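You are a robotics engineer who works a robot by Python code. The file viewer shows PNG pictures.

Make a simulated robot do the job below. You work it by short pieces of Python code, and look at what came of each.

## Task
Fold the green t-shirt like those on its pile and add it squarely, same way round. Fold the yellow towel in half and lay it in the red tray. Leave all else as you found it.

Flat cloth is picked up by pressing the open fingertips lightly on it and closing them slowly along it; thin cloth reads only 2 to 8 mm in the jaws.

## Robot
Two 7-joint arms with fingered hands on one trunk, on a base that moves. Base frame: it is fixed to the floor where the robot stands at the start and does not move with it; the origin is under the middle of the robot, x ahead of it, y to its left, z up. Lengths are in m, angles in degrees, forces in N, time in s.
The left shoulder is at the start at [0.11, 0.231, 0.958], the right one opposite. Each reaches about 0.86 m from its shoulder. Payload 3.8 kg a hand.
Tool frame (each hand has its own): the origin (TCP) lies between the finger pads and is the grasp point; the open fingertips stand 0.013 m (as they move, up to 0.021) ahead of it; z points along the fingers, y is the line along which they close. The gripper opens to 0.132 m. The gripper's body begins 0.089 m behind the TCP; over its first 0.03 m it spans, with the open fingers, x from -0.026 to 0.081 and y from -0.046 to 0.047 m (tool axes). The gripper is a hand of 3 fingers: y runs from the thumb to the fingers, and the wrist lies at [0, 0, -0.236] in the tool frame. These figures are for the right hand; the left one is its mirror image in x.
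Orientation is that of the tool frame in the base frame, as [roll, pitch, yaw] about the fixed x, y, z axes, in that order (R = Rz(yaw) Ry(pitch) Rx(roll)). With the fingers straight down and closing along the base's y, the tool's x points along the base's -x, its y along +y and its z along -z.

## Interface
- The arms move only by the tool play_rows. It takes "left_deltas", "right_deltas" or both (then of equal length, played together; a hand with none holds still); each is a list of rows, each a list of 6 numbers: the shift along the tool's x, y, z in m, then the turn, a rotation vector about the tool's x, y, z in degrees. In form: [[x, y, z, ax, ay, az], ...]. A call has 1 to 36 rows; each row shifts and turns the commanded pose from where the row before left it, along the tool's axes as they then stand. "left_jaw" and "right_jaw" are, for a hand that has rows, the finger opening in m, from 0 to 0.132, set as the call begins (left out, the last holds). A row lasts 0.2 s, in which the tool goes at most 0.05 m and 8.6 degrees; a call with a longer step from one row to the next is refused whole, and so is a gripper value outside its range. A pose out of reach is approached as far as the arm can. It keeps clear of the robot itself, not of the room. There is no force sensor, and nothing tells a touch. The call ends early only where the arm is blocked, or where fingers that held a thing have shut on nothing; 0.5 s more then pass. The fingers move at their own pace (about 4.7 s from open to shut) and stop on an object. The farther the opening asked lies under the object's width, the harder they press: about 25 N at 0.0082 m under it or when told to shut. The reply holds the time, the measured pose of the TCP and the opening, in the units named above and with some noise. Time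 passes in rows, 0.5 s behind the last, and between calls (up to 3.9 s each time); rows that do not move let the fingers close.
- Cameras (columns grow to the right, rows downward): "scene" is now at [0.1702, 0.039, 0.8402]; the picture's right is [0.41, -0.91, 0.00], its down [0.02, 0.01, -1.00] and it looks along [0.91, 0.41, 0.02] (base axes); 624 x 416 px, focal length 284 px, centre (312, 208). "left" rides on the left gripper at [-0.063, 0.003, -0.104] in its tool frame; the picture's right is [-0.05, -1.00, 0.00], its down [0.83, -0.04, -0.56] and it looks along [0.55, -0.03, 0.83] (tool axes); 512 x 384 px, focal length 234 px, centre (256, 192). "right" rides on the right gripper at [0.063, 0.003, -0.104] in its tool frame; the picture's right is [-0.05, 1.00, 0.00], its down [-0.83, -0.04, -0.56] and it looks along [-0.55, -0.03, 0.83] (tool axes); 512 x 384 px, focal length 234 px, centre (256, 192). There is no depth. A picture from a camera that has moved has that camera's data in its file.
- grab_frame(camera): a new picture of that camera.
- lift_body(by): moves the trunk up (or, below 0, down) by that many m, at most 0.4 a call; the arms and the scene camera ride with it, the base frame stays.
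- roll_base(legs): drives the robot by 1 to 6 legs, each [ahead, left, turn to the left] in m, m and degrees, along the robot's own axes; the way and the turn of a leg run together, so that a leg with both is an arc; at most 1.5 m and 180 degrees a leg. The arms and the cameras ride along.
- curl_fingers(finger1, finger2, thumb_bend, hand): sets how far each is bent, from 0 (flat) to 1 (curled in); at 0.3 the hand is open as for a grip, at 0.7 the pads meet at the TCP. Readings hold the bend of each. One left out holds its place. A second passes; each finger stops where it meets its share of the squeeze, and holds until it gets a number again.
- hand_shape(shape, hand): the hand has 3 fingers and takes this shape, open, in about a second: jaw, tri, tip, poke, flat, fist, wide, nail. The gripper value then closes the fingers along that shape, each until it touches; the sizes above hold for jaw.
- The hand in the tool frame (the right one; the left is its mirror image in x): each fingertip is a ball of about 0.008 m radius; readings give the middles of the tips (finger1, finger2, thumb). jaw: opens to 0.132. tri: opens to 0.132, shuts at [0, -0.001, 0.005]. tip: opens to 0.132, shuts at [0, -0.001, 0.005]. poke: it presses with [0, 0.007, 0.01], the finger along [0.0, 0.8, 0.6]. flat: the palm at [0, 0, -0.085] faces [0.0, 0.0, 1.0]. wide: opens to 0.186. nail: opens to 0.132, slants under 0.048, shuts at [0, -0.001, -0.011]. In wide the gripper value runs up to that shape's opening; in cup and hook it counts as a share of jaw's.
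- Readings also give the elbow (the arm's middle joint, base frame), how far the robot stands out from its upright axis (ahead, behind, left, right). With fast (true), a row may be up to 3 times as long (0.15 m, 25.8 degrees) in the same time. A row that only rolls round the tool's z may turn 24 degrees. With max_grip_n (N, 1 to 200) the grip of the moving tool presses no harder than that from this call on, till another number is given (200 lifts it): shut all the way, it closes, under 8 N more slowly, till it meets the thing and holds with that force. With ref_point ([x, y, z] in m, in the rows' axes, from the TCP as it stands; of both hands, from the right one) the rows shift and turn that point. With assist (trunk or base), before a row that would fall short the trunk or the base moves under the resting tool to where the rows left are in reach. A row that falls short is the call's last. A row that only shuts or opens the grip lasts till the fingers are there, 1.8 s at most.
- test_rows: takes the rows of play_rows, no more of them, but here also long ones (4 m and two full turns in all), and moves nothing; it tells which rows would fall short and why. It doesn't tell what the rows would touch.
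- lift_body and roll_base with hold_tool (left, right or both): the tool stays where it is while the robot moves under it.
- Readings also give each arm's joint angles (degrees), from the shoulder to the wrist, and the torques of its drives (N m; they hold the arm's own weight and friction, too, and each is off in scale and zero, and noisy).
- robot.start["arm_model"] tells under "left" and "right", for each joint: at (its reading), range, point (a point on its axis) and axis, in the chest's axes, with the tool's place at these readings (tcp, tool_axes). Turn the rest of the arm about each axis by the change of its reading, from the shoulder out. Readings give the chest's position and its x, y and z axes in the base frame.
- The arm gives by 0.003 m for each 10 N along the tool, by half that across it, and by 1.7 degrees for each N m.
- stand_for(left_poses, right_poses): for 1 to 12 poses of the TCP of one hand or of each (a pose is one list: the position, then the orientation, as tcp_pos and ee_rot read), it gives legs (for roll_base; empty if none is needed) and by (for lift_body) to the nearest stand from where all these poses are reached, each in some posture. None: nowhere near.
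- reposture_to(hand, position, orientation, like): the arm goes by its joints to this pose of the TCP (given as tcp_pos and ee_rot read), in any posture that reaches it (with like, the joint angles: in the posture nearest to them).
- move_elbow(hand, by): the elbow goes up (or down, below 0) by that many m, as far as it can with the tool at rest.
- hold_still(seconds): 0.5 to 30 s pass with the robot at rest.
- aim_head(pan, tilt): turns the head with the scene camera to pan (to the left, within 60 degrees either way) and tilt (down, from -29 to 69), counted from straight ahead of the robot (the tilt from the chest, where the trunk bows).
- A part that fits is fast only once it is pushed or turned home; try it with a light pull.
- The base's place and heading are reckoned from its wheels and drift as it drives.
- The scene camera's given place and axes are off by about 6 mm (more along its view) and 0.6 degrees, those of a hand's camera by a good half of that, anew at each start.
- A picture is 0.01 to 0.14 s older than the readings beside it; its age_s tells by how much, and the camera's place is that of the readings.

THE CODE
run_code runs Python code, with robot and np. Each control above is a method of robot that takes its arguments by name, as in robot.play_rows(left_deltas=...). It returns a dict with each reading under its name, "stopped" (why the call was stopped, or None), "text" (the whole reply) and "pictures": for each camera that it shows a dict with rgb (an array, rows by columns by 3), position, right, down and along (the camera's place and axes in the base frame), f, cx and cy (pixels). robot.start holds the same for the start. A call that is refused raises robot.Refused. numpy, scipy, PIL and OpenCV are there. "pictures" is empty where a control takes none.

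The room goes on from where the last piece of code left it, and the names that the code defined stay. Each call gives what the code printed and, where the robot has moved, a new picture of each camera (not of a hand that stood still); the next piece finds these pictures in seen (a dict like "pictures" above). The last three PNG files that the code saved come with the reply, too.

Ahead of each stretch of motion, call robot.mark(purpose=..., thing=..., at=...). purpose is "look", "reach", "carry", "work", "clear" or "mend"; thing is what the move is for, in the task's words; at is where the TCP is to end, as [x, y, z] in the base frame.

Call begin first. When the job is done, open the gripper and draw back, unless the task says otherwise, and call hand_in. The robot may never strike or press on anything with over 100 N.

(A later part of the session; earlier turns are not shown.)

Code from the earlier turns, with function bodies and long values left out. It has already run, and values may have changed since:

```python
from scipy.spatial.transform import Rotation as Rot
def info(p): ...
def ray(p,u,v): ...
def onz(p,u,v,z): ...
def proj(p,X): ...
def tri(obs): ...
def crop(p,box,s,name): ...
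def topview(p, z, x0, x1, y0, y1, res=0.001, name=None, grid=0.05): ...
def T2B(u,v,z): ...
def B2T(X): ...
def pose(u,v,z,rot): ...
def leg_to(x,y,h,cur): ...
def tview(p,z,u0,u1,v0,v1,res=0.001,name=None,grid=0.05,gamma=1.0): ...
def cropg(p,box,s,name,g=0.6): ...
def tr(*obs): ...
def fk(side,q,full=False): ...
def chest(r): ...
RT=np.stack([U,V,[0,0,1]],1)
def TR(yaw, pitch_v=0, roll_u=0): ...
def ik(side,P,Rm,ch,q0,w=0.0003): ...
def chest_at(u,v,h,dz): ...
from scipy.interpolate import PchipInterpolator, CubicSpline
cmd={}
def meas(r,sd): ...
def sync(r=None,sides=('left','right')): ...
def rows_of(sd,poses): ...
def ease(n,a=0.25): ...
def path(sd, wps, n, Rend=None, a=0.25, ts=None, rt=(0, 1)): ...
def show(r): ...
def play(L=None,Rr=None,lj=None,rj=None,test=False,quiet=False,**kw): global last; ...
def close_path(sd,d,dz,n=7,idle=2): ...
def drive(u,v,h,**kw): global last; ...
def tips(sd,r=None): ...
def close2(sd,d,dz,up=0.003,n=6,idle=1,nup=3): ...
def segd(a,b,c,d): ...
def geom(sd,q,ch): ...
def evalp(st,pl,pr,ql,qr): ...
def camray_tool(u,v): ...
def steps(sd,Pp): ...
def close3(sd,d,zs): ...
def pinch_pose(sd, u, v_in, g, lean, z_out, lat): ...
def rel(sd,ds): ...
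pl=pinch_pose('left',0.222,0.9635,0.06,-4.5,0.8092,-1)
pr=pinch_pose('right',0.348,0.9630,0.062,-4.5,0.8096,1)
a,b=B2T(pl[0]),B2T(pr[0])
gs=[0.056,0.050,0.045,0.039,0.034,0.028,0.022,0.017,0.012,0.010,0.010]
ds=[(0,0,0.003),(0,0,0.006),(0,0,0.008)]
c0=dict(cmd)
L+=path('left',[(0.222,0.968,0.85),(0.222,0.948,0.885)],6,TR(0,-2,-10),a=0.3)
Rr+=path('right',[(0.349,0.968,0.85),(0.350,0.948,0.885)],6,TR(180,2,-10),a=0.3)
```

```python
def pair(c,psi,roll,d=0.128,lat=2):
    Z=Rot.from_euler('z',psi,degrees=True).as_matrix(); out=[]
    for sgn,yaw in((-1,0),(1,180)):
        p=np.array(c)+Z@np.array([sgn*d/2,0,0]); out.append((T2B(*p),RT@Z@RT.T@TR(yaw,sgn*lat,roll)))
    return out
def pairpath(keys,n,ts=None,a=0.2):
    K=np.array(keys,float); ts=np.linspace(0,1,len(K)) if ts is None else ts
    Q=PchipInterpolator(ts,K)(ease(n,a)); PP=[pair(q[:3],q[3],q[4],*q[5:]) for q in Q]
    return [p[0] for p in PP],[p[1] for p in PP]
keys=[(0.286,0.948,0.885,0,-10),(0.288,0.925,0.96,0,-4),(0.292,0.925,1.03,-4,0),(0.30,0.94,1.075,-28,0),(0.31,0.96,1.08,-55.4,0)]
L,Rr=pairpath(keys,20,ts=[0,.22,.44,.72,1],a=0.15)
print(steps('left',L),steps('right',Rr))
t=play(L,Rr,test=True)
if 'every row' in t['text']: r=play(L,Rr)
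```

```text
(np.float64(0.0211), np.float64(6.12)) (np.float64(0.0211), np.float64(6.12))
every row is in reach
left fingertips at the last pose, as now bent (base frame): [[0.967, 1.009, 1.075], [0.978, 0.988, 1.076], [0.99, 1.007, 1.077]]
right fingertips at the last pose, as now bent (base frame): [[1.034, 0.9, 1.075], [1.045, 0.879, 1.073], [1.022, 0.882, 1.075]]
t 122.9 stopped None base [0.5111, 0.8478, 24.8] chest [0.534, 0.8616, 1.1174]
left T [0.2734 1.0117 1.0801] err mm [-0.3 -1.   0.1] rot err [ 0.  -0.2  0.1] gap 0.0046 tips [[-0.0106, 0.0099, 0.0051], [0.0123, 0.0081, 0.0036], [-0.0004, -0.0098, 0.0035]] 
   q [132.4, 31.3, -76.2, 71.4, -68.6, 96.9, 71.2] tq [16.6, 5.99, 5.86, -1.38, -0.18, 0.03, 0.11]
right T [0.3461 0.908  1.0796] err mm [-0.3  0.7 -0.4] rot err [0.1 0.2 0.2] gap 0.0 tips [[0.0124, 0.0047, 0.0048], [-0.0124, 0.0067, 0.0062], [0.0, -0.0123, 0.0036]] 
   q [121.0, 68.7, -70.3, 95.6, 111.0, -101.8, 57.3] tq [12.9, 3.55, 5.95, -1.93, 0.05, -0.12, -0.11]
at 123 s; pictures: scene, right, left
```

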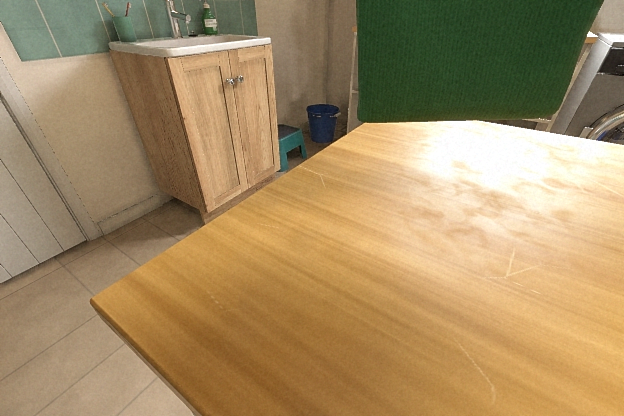

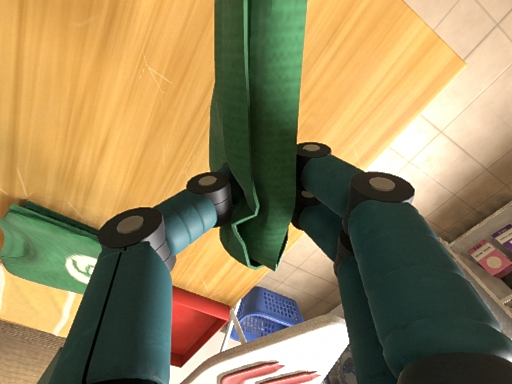

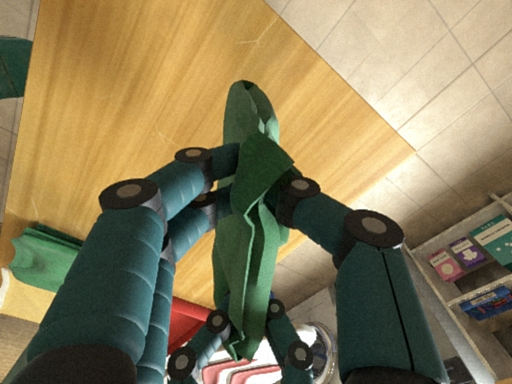

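```python
P19=dict(seen); S=P19['scene']
def onplane(p,u,v,X0,n):
    o,d=ray(p,u,v); return o+d*((X0-o)@n)/(d@n)
def hangplane():
    a,b=cmd['left'][0],cmd['right'][0]; n=np.cross(b-a,[0,0,1]); return (a+b)/2,n/np.linalg.norm(n)
X0,n=hangplane()
A=[B2T(onplane(S,*uv,X0,n)) for uv in[(358,121),(460,120),(557,116),(356,2),(605,2)]]
for a in A: print(a)
print('width',np.linalg.norm(A[0]-A[2]),np.linalg.norm(A[3]-A[4]),'mid',(A[0]+A[2])/2)
if min(a[2] for a in A)>0.858:
    r=drive(-0.30,0.45,0); show(r)
```

```text
[0.2676 1.0215 0.8685]
[0.3286 0.9331 0.8696]
[0.3854 0.8507 0.8739]
[0.2612 1.0307 0.9704]
[0.3815 0.8563 0.9704]
width 0.20757877561897384 0.2117876114640508 mid [0.3265 0.9361 0.8712]
drive [ -0.232  -0.278 -34.63 ] -> [-0.3033  0.4538] -0.3698538634599533 None
t 127.5 stopped None base [0.3172, 0.5511, -10.2] chest [0.347, 0.5439, 1.1176]
left T [0.192  0.3882 1.0808] err mm [0. 0. 0.] rot err [ 0. -0.  0.] gap 0.0043 tips [[-0.0118, 0.0086, 0.0057], [0.0123, 0.0081, 0.0036], [-0.0004, -0.0093, 0.003]] 
   q [132.4, 31.3, -76.2, 71.4, -68.6, 96.9, 71.2] tq [16.65, 5.79, 5.49, -1.56, -0.15, 0.12, 0.09]
right T [0.1905 0.2619 1.0797] err mm [0. 0. 0.] rot err [-0.  0. -0.] gap 0.0 tips [[0.0124, 0.0047, 0.0048], [-0.0124, 0.0067, 0.0062], [0.0, -0.0123, 0.0036]] 
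   q [121.1, 68.5, -70.4, 95.7, 110.9, -102.0, 57.9] tq [12.78, 3.84, 5.89, -1.84, 0.02, -0.11, -0.04]
at 128 s; pictures: scene, right, left
```

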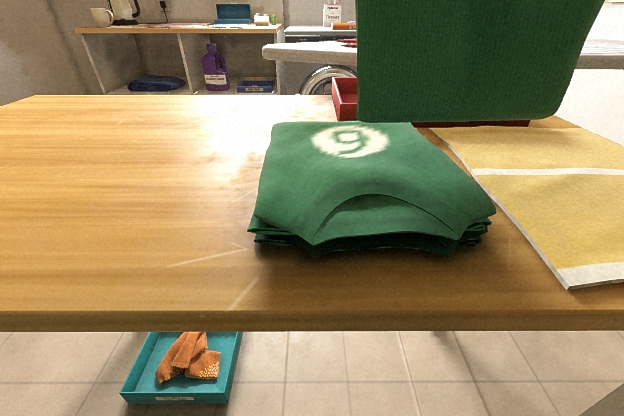

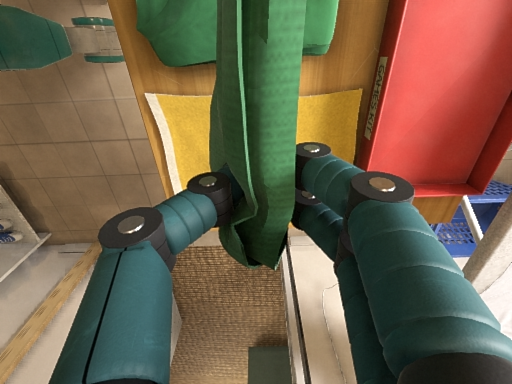

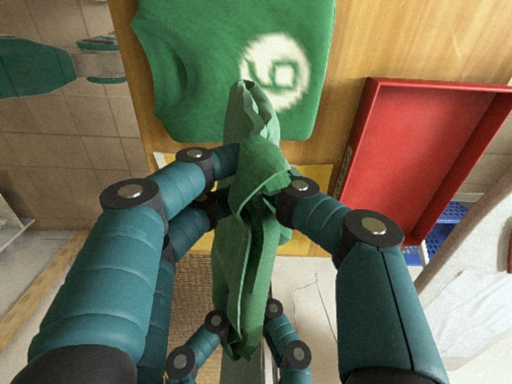

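```python
P20=dict(seen); S,R_,L_=P20['scene'],P20['right'],P20['left']
print('bottom-left',tr((S,360,120),(L_,245,81)))
print('six',tr((S,349,137),(L_,282,74)))
print('collarR',tr((S,459,241),(L_,154,113)),'collarL',tr((S,313,246),(L_,131,24)))
tview(L_,0.835,0.0,0.4,0.15,0.6,0.0005,'a.png')
tview(S,0.835,0.0,0.4,0.15,0.6,0.0005,'b.png')
tview(R_,0.835,0.0,0.4,0.15,0.6,0.0005,'c.png')
```

```text
bottom-left (array([0.1786, 0.3994, 0.8741]), [array([ 0.9, -0.2]), array([ 0.1, -0.8])])
six (array([0.2262, 0.4029, 0.838 ]), [array([ 0.3, -0.1]), array([ 0. , -0.3])])
collarR (array([0.0445, 0.3432, 0.8315]), [array([ 3.5, -0.4]), array([ 0.3, -1.5])]) collarL (array([0.0386, 0.4483, 0.8325]), [array([ 0.8, -0. ]), array([-0.1, -0.5])])
at 128 s; pictures: a.png, b.png, c.png
```

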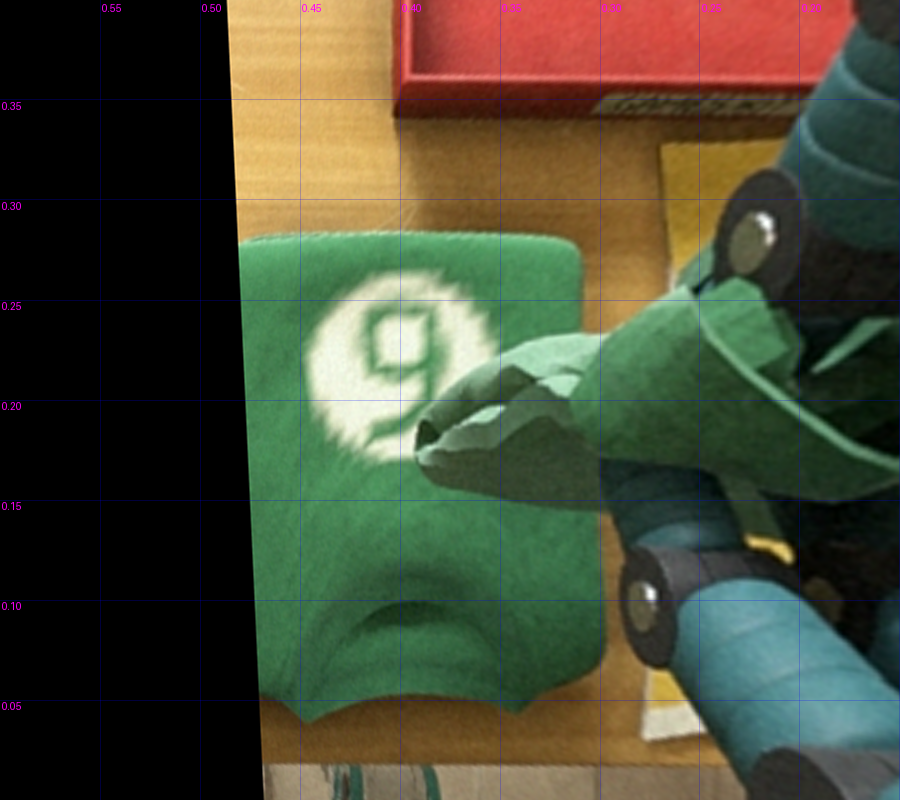

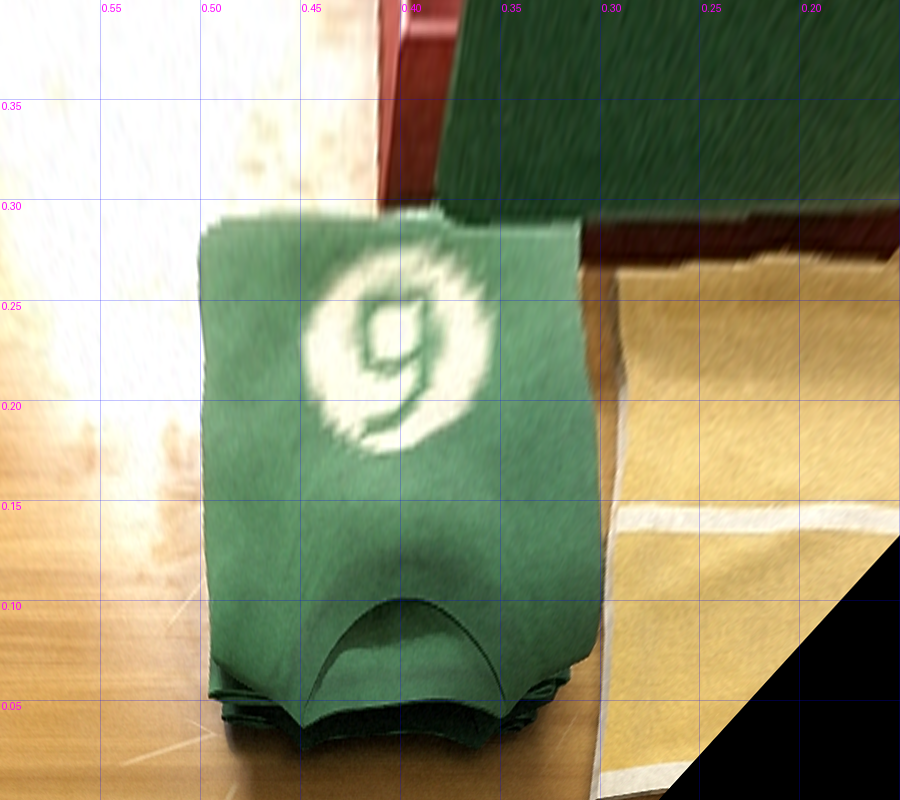

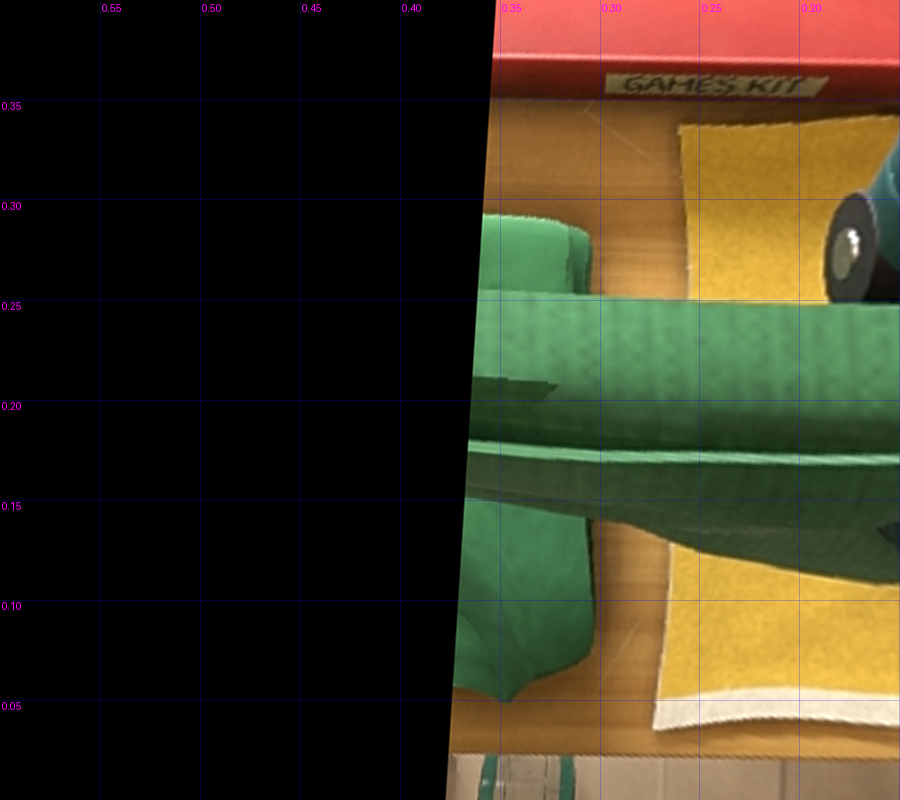

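```python
c=(B2T(cmd['left'][0])+B2T(cmd['right'][0]))/2; dd=B2T(cmd['right'][0])-B2T(cmd['left'][0]); psi=np.degrees(np.arctan2(dd[1],dd[0])); print(c,psi)
robot.mark(purpose="carry", thing="folded green t-shirt, onto its pile", at=list(T2B(0.084,0.348,0.857)))
keys=[(*c,psi,0),(0.26,0.395,1.078,-87.5,0),(0.292,0.424,1.052,-86.5,0)]
L,Rr=pairpath(keys,11,ts=[0,.65,1],a=0.35)
t=play(L,Rr,test=True)
if 'every row' in t['text']: r=play(L,Rr)
```

```text
[0.1913 0.325  1.0802] -90.70592673426125
every row is in reach
left fingertips at the last pose, as now bent (base frame): [[0.899, 0.497, 1.046], [0.897, 0.473, 1.048], [0.915, 0.483, 1.049]]
right fingertips at the last pose, as now bent (base frame): [[0.898, 0.368, 1.047], [0.897, 0.344, 1.045], [0.88, 0.358, 1.048]]
t 130.2 stopped None base [0.3171, 0.551, -10.2] chest [0.3473, 0.5439, 1.1175]
left T [0.2881 0.4887 1.0515] err mm [ 0.   0.8 -0.5] rot err [-0.   0.1 -0.1] gap 0.0043 tips [[-0.0118, 0.0086, 0.0057], [0.0123, 0.0081, 0.0036], [-0.0004, -0.0093, 0.003]] 
   q [126.2, 37.3, -78.9, 59.3, -73.3, 97.6, 54.7] tq [18.16, 5.61, 4.79, -1.04, -0.24, 0.09, 0.08]
right T [0.2956 0.3603 1.0516] err mm [-0.3  0.1 -0.4] rot err [-0.2  0.2 -0.2] gap 0.0 tips [[0.0124, 0.0047, 0.0048], [-0.0124, 0.0067, 0.0062], [0.0, -0.0123, 0.0036]] 
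   q [122.2, 41.9, -73.2, 60.8, 102.1, -101.3, 43.8] tq [16.19, 6.33, 5.13, -0.99, -0.11, -0.15, -0.02]
at 130 s; pictures: scene, right, left
```

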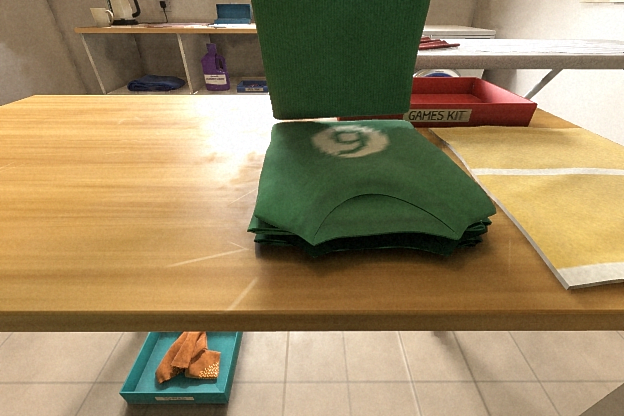

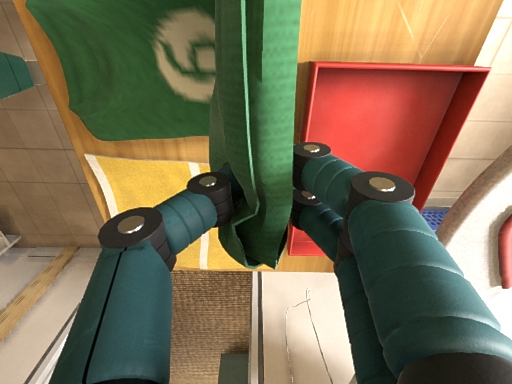

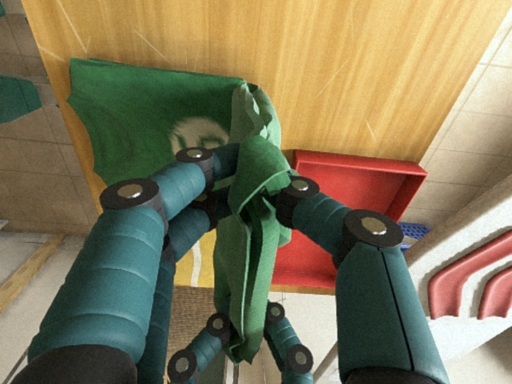

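```python
def lay(x,h,roll): return (0.280-x,0.424-0.061*(x+0.012),0.842+h,-86.5,roll)
keys=[(0.292,0.424,1.052,-86.5,0),lay(0.003,0.200,1),lay(0.04,0.191,4),lay(0.08,0.171,7),lay(0.12,0.138,10),lay(0.15,0.10,13)]
L,Rr=pairpath(keys,13,ts=[0,.13,.33,.55,.78,1],a=0.25)
t=play(L,Rr,test=True)
if 'every row' in t['text']: r=play(L,Rr)
```

```text
every row is in reach
left fingertips at the last pose, as now bent (base frame): [[0.738, 0.515, 0.935], [0.737, 0.491, 0.937], [0.754, 0.501, 0.941]]
right fingertips at the last pose, as now bent (base frame): [[0.738, 0.386, 0.939], [0.736, 0.362, 0.937], [0.72, 0.376, 0.935]]
t 137.3 stopped None base [0.3171, 0.5509, -10.2] chest [0.3473, 0.5439, 1.1168]
left T [0.1263 0.4791 0.9414] err mm [ 0.2  1.1 -0.6] rot err [ 0.3  0.  -0.3] gap 0.0043 tips [[-0.0118, 0.0086, 0.0057], [0.0123, 0.0081, 0.0036], [-0.0004, -0.0093, 0.003]] 
   q [121.9, 49.5, -83.9, 120.0, -90.6, 80.2, 101.4] tq [14.86, 4.24, 6.07, -1.44, -0.2, 0.33, 0.04]
right T [0.1344 0.3505 0.9415] err mm [ 0.5  0.3 -0.5] rot err [-0.1  0.1 -0.1] gap 0.0 tips [[0.0124, 0.0047, 0.0048], [-0.0124, 0.0067, 0.0062], [-0.0005, -0.0112, 0.0044]] 
   q [111.8, 62.5, -75.6, 125.6, 87.5, -82.6, 85.3] tq [11.56, 4.22, 5.57, -1.26, -0.09, -0.14, -0.1]
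at 137 s; pictures: scene, right, left
```

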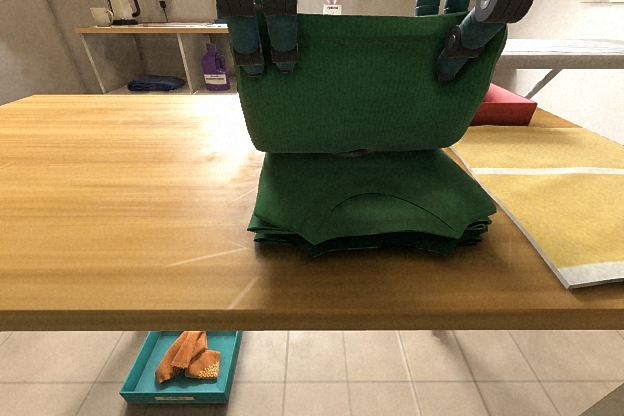

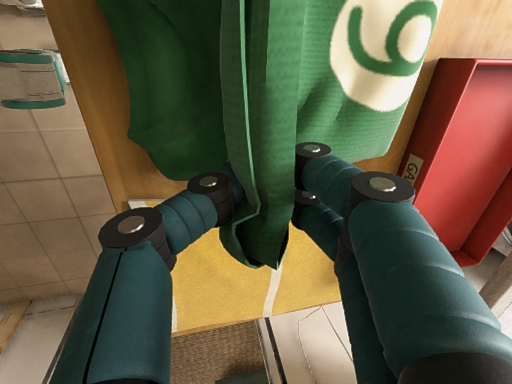

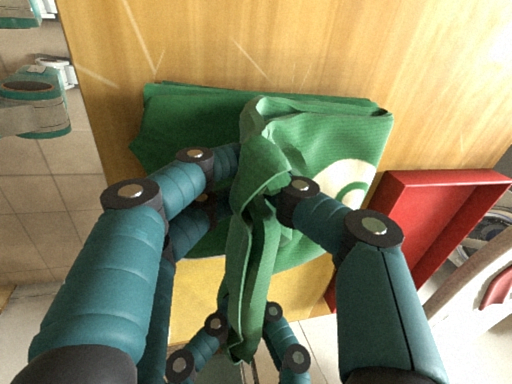

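```python
P21=dict(seen); S,R_,L_=P21['scene'],P21['right'],P21['left']
print('far-left',B2T(onz(L_,393,116,0.852)),B2T(onz(L_,378,165,0.852)),'left edge',B2T(onz(L_,262,97,0.86)),'pile L',B2T(onz(L_,146,85,0.83)),B2T(onz(L_,365,99,0.82)))
print('far-right',B2T(onz(R_,388,152,0.852)),B2T(onz(R_,440,10,0.852)),'pile R',B2T(onz(R_,168,178,0.833)))
X0,n=hangplane()
for uv in [(231,50),(507,35),(250,15),(470,11)]: print(B2T(onplane(S,*uv,X0,n)))
tview(L_,0.852,0.0,0.4,0.2,0.6,0.0005,'a.png'); tview(R_,0.852,0.0,0.4,0.2,0.6,0.0005,'b.png')
```

```text
far-left [0.2784 0.4918 0.852 ] [0.2871 0.4391 0.852 ] left edge [0.1459 0.503  0.86  ] pile L [0.0607 0.4993 0.83  ] [0.2665 0.4985 0.82  ]
far-right [0.2947 0.3173 0.852 ] [0.3025 0.4341 0.852 ] pile R [0.0731 0.3031 0.833 ]
[0.1243 0.5066 0.9407]
[0.1366 0.3057 0.949 ]
[0.1253 0.4907 0.9613]
[0.1346 0.3385 0.9635]
at 137 s; pictures: a.png, b.png
```

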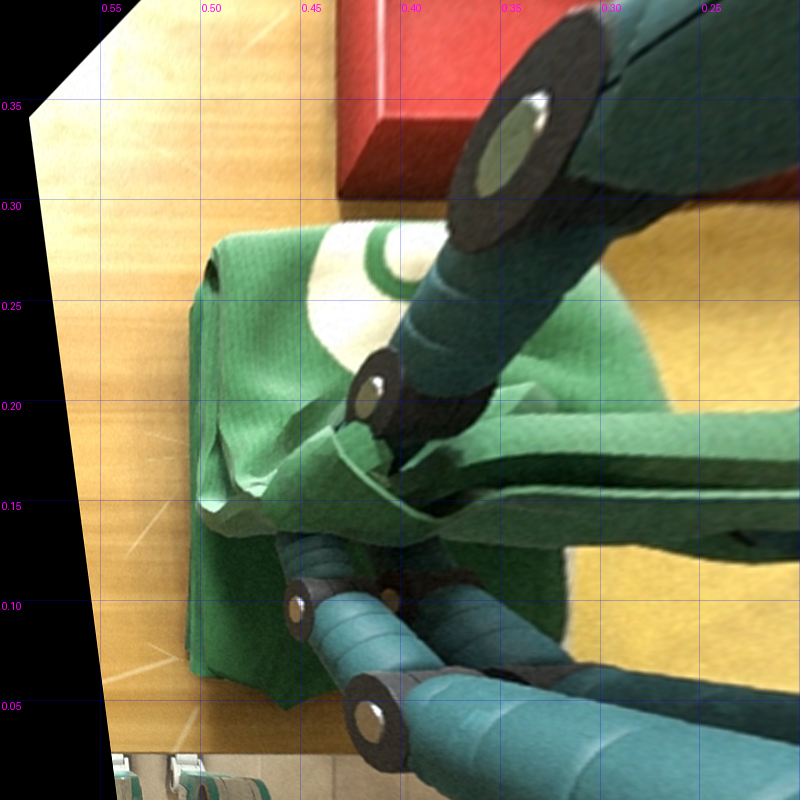

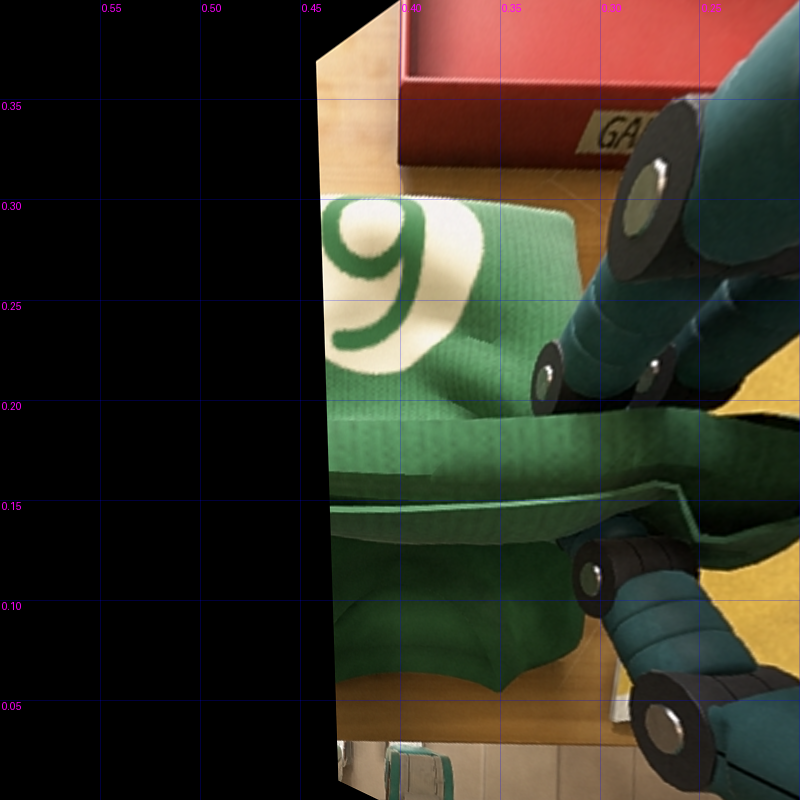

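```python
cropg(R_,(200,0,460,280),4,'a.png',0.7); cropg(L_,(210,80,410,370),4,'b.png',0.7); cropg(S,(210,0,540,180),5,'c.png',0.5)
print(tr((R_,331,62),(L_,318,178)))
```

```text
(array([0.2423, 0.3983, 0.8107]), [array([ 4.2, -0.8]), array([-3.1, -0.2])])
at 137 s; pictures: a.png, b.png, c.png
```

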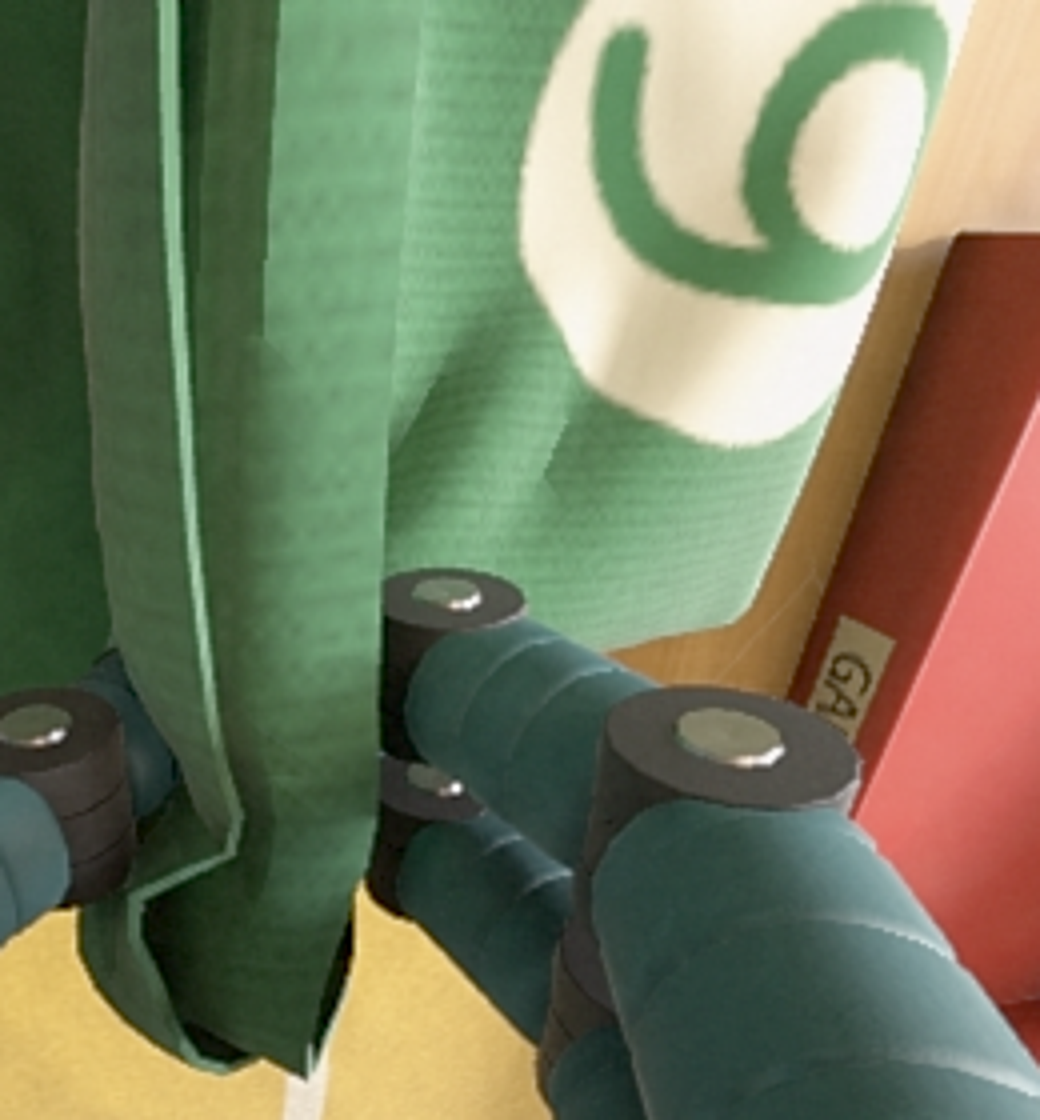

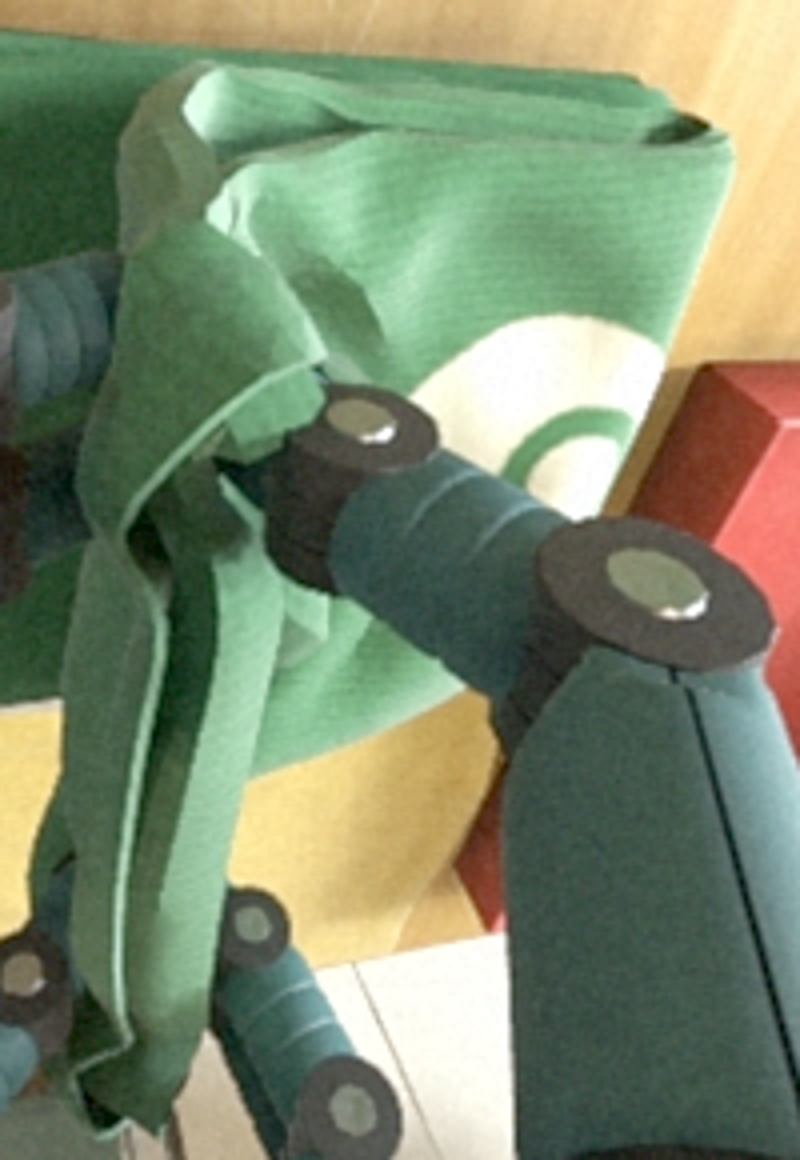

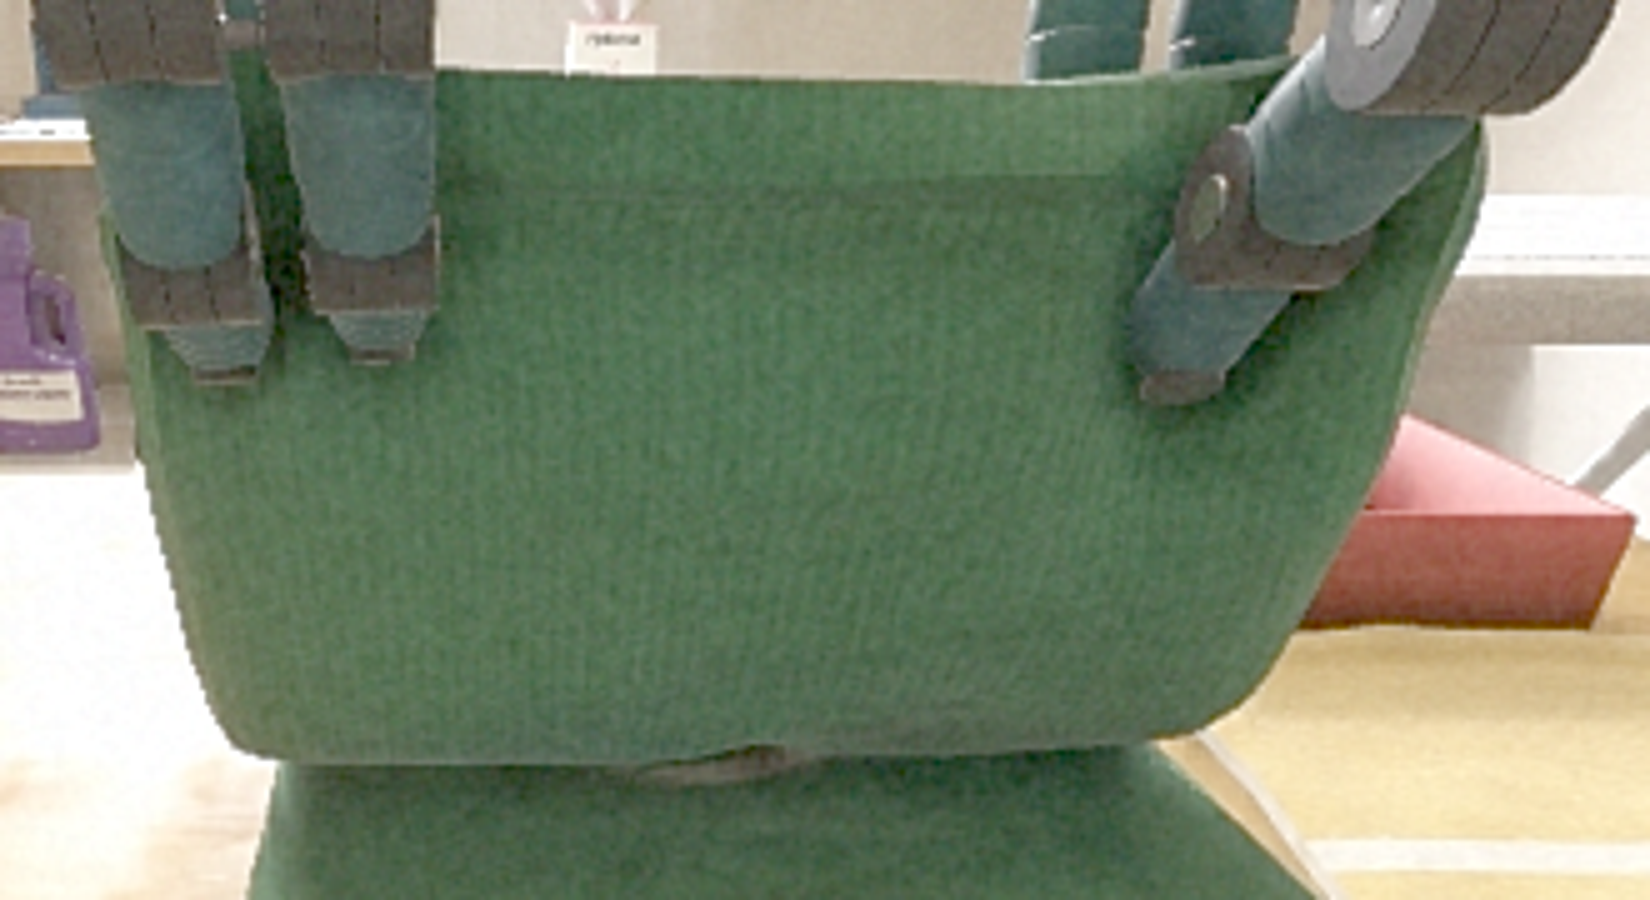

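```python
keys=[lay(0.15,0.10,13),lay(0.177,0.058,17),lay(0.193,0.016,20)]
keys=[(k[0],k[1]-0.001*i,*k[2:]) for i,k in enumerate(keys)]
L,Rr=pairpath(keys,8,a=0.3)
t=play(L,Rr,test=True)
if 'every row' in t['text']: r=play(L,Rr); print(tips('left'));print(tips('right'))
```

```text
every row is in reach
left fingertips at the last pose, as now bent (base frame): [[0.696, 0.518, 0.85], [0.694, 0.494, 0.852], [0.711, 0.504, 0.858]]
right fingertips at the last pose, as now bent (base frame): [[0.695, 0.389, 0.855], [0.694, 0.365, 0.854], [0.678, 0.379, 0.85]]
t 139.9 stopped None base [0.3171, 0.5509, -10.2] chest [0.3462, 0.5441, 1.1176]
left T [0.0815 0.4737 0.8595] err mm [-1.6  0.3  1.5] rot err [-0.3 -0.  -0.1] gap 0.0046 tips [[-0.0118, 0.0086, 0.0057], [0.0123, 0.0081, 0.0036], [-0.0004, -0.0093, 0.003]] 
   q [115.9, 41.9, -92.5, 131.1, -112.0, 80.0, 122.6] tq [11.84, 4.16, 3.76, 0.3, -0.03, 0.36, 0.1]
right T [0.0919 0.3461 0.8643] err mm [1.  0.5 6.3] rot err [-0.1 -0.6  0.2] gap 0.0 tips [[0.0121, 0.0059, 0.0054], [-0.0124, 0.0067, 0.0062], [-0.0005, -0.0112, 0.0044]] 
   q [103.2, 60.3, -83.6, 139.9, 63.0, -81.3, 102.5] tq [5.73, 2.44, 0.64, 0.93, 1.4, 0.55, -0.03]
[[0.0747 0.4847 0.8507]
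 [0.0759 0.4608 0.8538]
 [0.0913 0.4747 0.8598]]
[[0.0985 0.3587 0.8617]
 [0.1011 0.3344 0.8604]
 [0.083  0.3453 0.8562]]
at 140 s; pictures: scene, right, left
```

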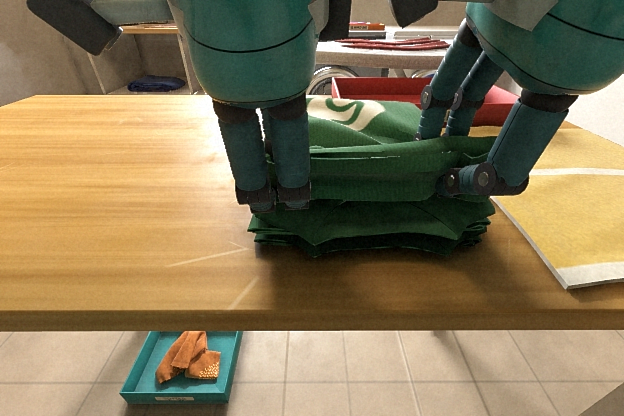

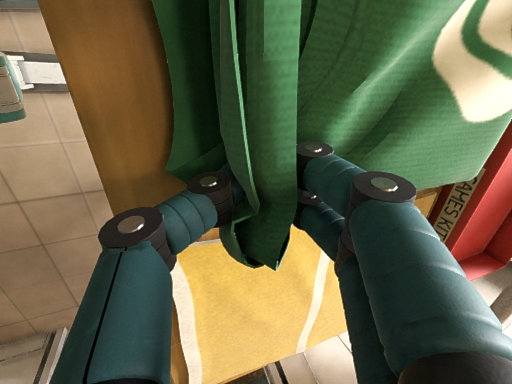

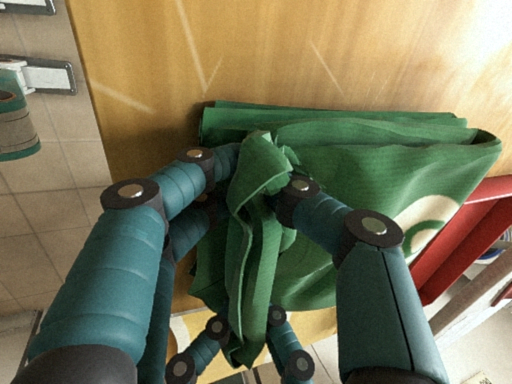

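```python
robot.mark(purpose="clear", thing="folded green t-shirt on its pile", at=list(T2B(0.065,0.346,0.875)))
k0=(0.087,0.4095,0.858,-86.5,20)
keys=[k0,(0.081,0.409,0.870,-86.5,12),(0.060,0.408,0.874,-86.5,3)]
L,Rr=pairpath(keys,9,ts=[0,.3,1],a=0.1)
t=play(L,Rr,test=True)
if 'every row' in t['text']: r=play(L,Rr,0.05,0.05); print(tips('left'));print(tips('right'))
```

```text
every row is in reach
left fingertips at the last pose, as now bent (base frame): [[0.667, 0.521, 0.868], [0.666, 0.497, 0.87], [0.684, 0.507, 0.872]]
right fingertips at the last pose, as now bent (base frame): [[0.668, 0.392, 0.87], [0.666, 0.368, 0.868], [0.65, 0.382, 0.869]]
t 142.3 stopped None base [0.3171, 0.5509, -10.2] chest [0.3467, 0.5441, 1.1183]
left T [0.056  0.4724 0.8745] err mm [-0.1  0.5  0.5] rot err [-0.2 -0.2 -0.1] gap 0.0311 tips [[-0.0119, 0.0218, 0.0052], [0.0114, 0.0226, 0.0048], [-0.0004, -0.0251, 0.005]] 
   q [114.3, 45.8, -86.2, 125.3, -91.7, 75.9, 108.4] tq [14.29, 3.72, 5.74, -0.43, -0.08, 0.04, 0.07]
right T [0.0644 0.344  0.8747] err mm [ 0.5 -0.1  0.7] rot err [ 0.  -0.1  0.1] gap 0.0304 tips [[0.0123, 0.0222, 0.0045], [-0.0126, 0.0225, 0.0049], [0.0009, -0.0224, 0.0039]] 
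   q [105.5, 61.5, -80.6, 132.4, 86.8, -78.8, 90.7] tq [10.81, 3.83, 5.45, 0.01, -0.01, 0.06, -0.08]
[[0.0338 0.4827 0.8676]
 [0.0344 0.4595 0.8689]
 [0.0813 0.4742 0.8709]]
[[0.086  0.3578 0.8718]
 [0.0879 0.333  0.8706]
 [0.0422 0.3437 0.8696]]
at 142 s; pictures: scene, right, left
```

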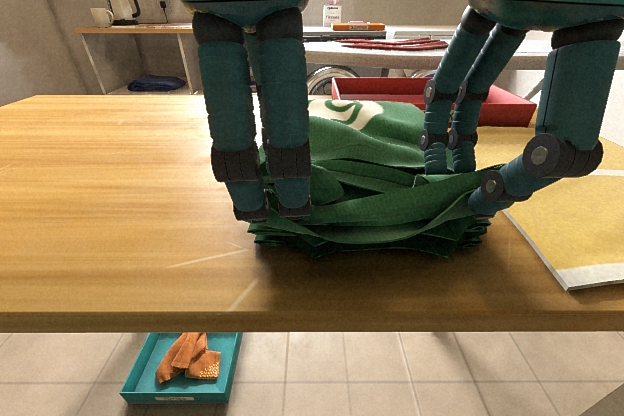

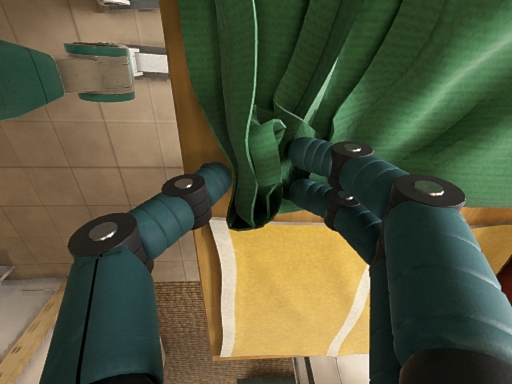

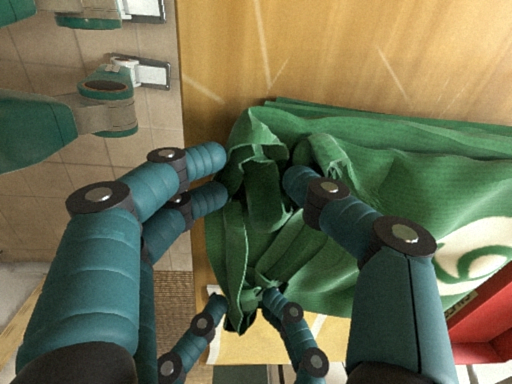

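```python
P22=dict(seen); S,R_,L_=P22['scene'],P22['right'],P22['left']
cropg(R_,(170,0,430,250),5,'a.png',0.65); cropg(L_,(190,80,420,350),5,'b.png',0.65); cropg(S,(230,80,530,270),5,'c.png',0.5)
```

```text
at 142 s; pictures: a.png, b.png, c.png
```

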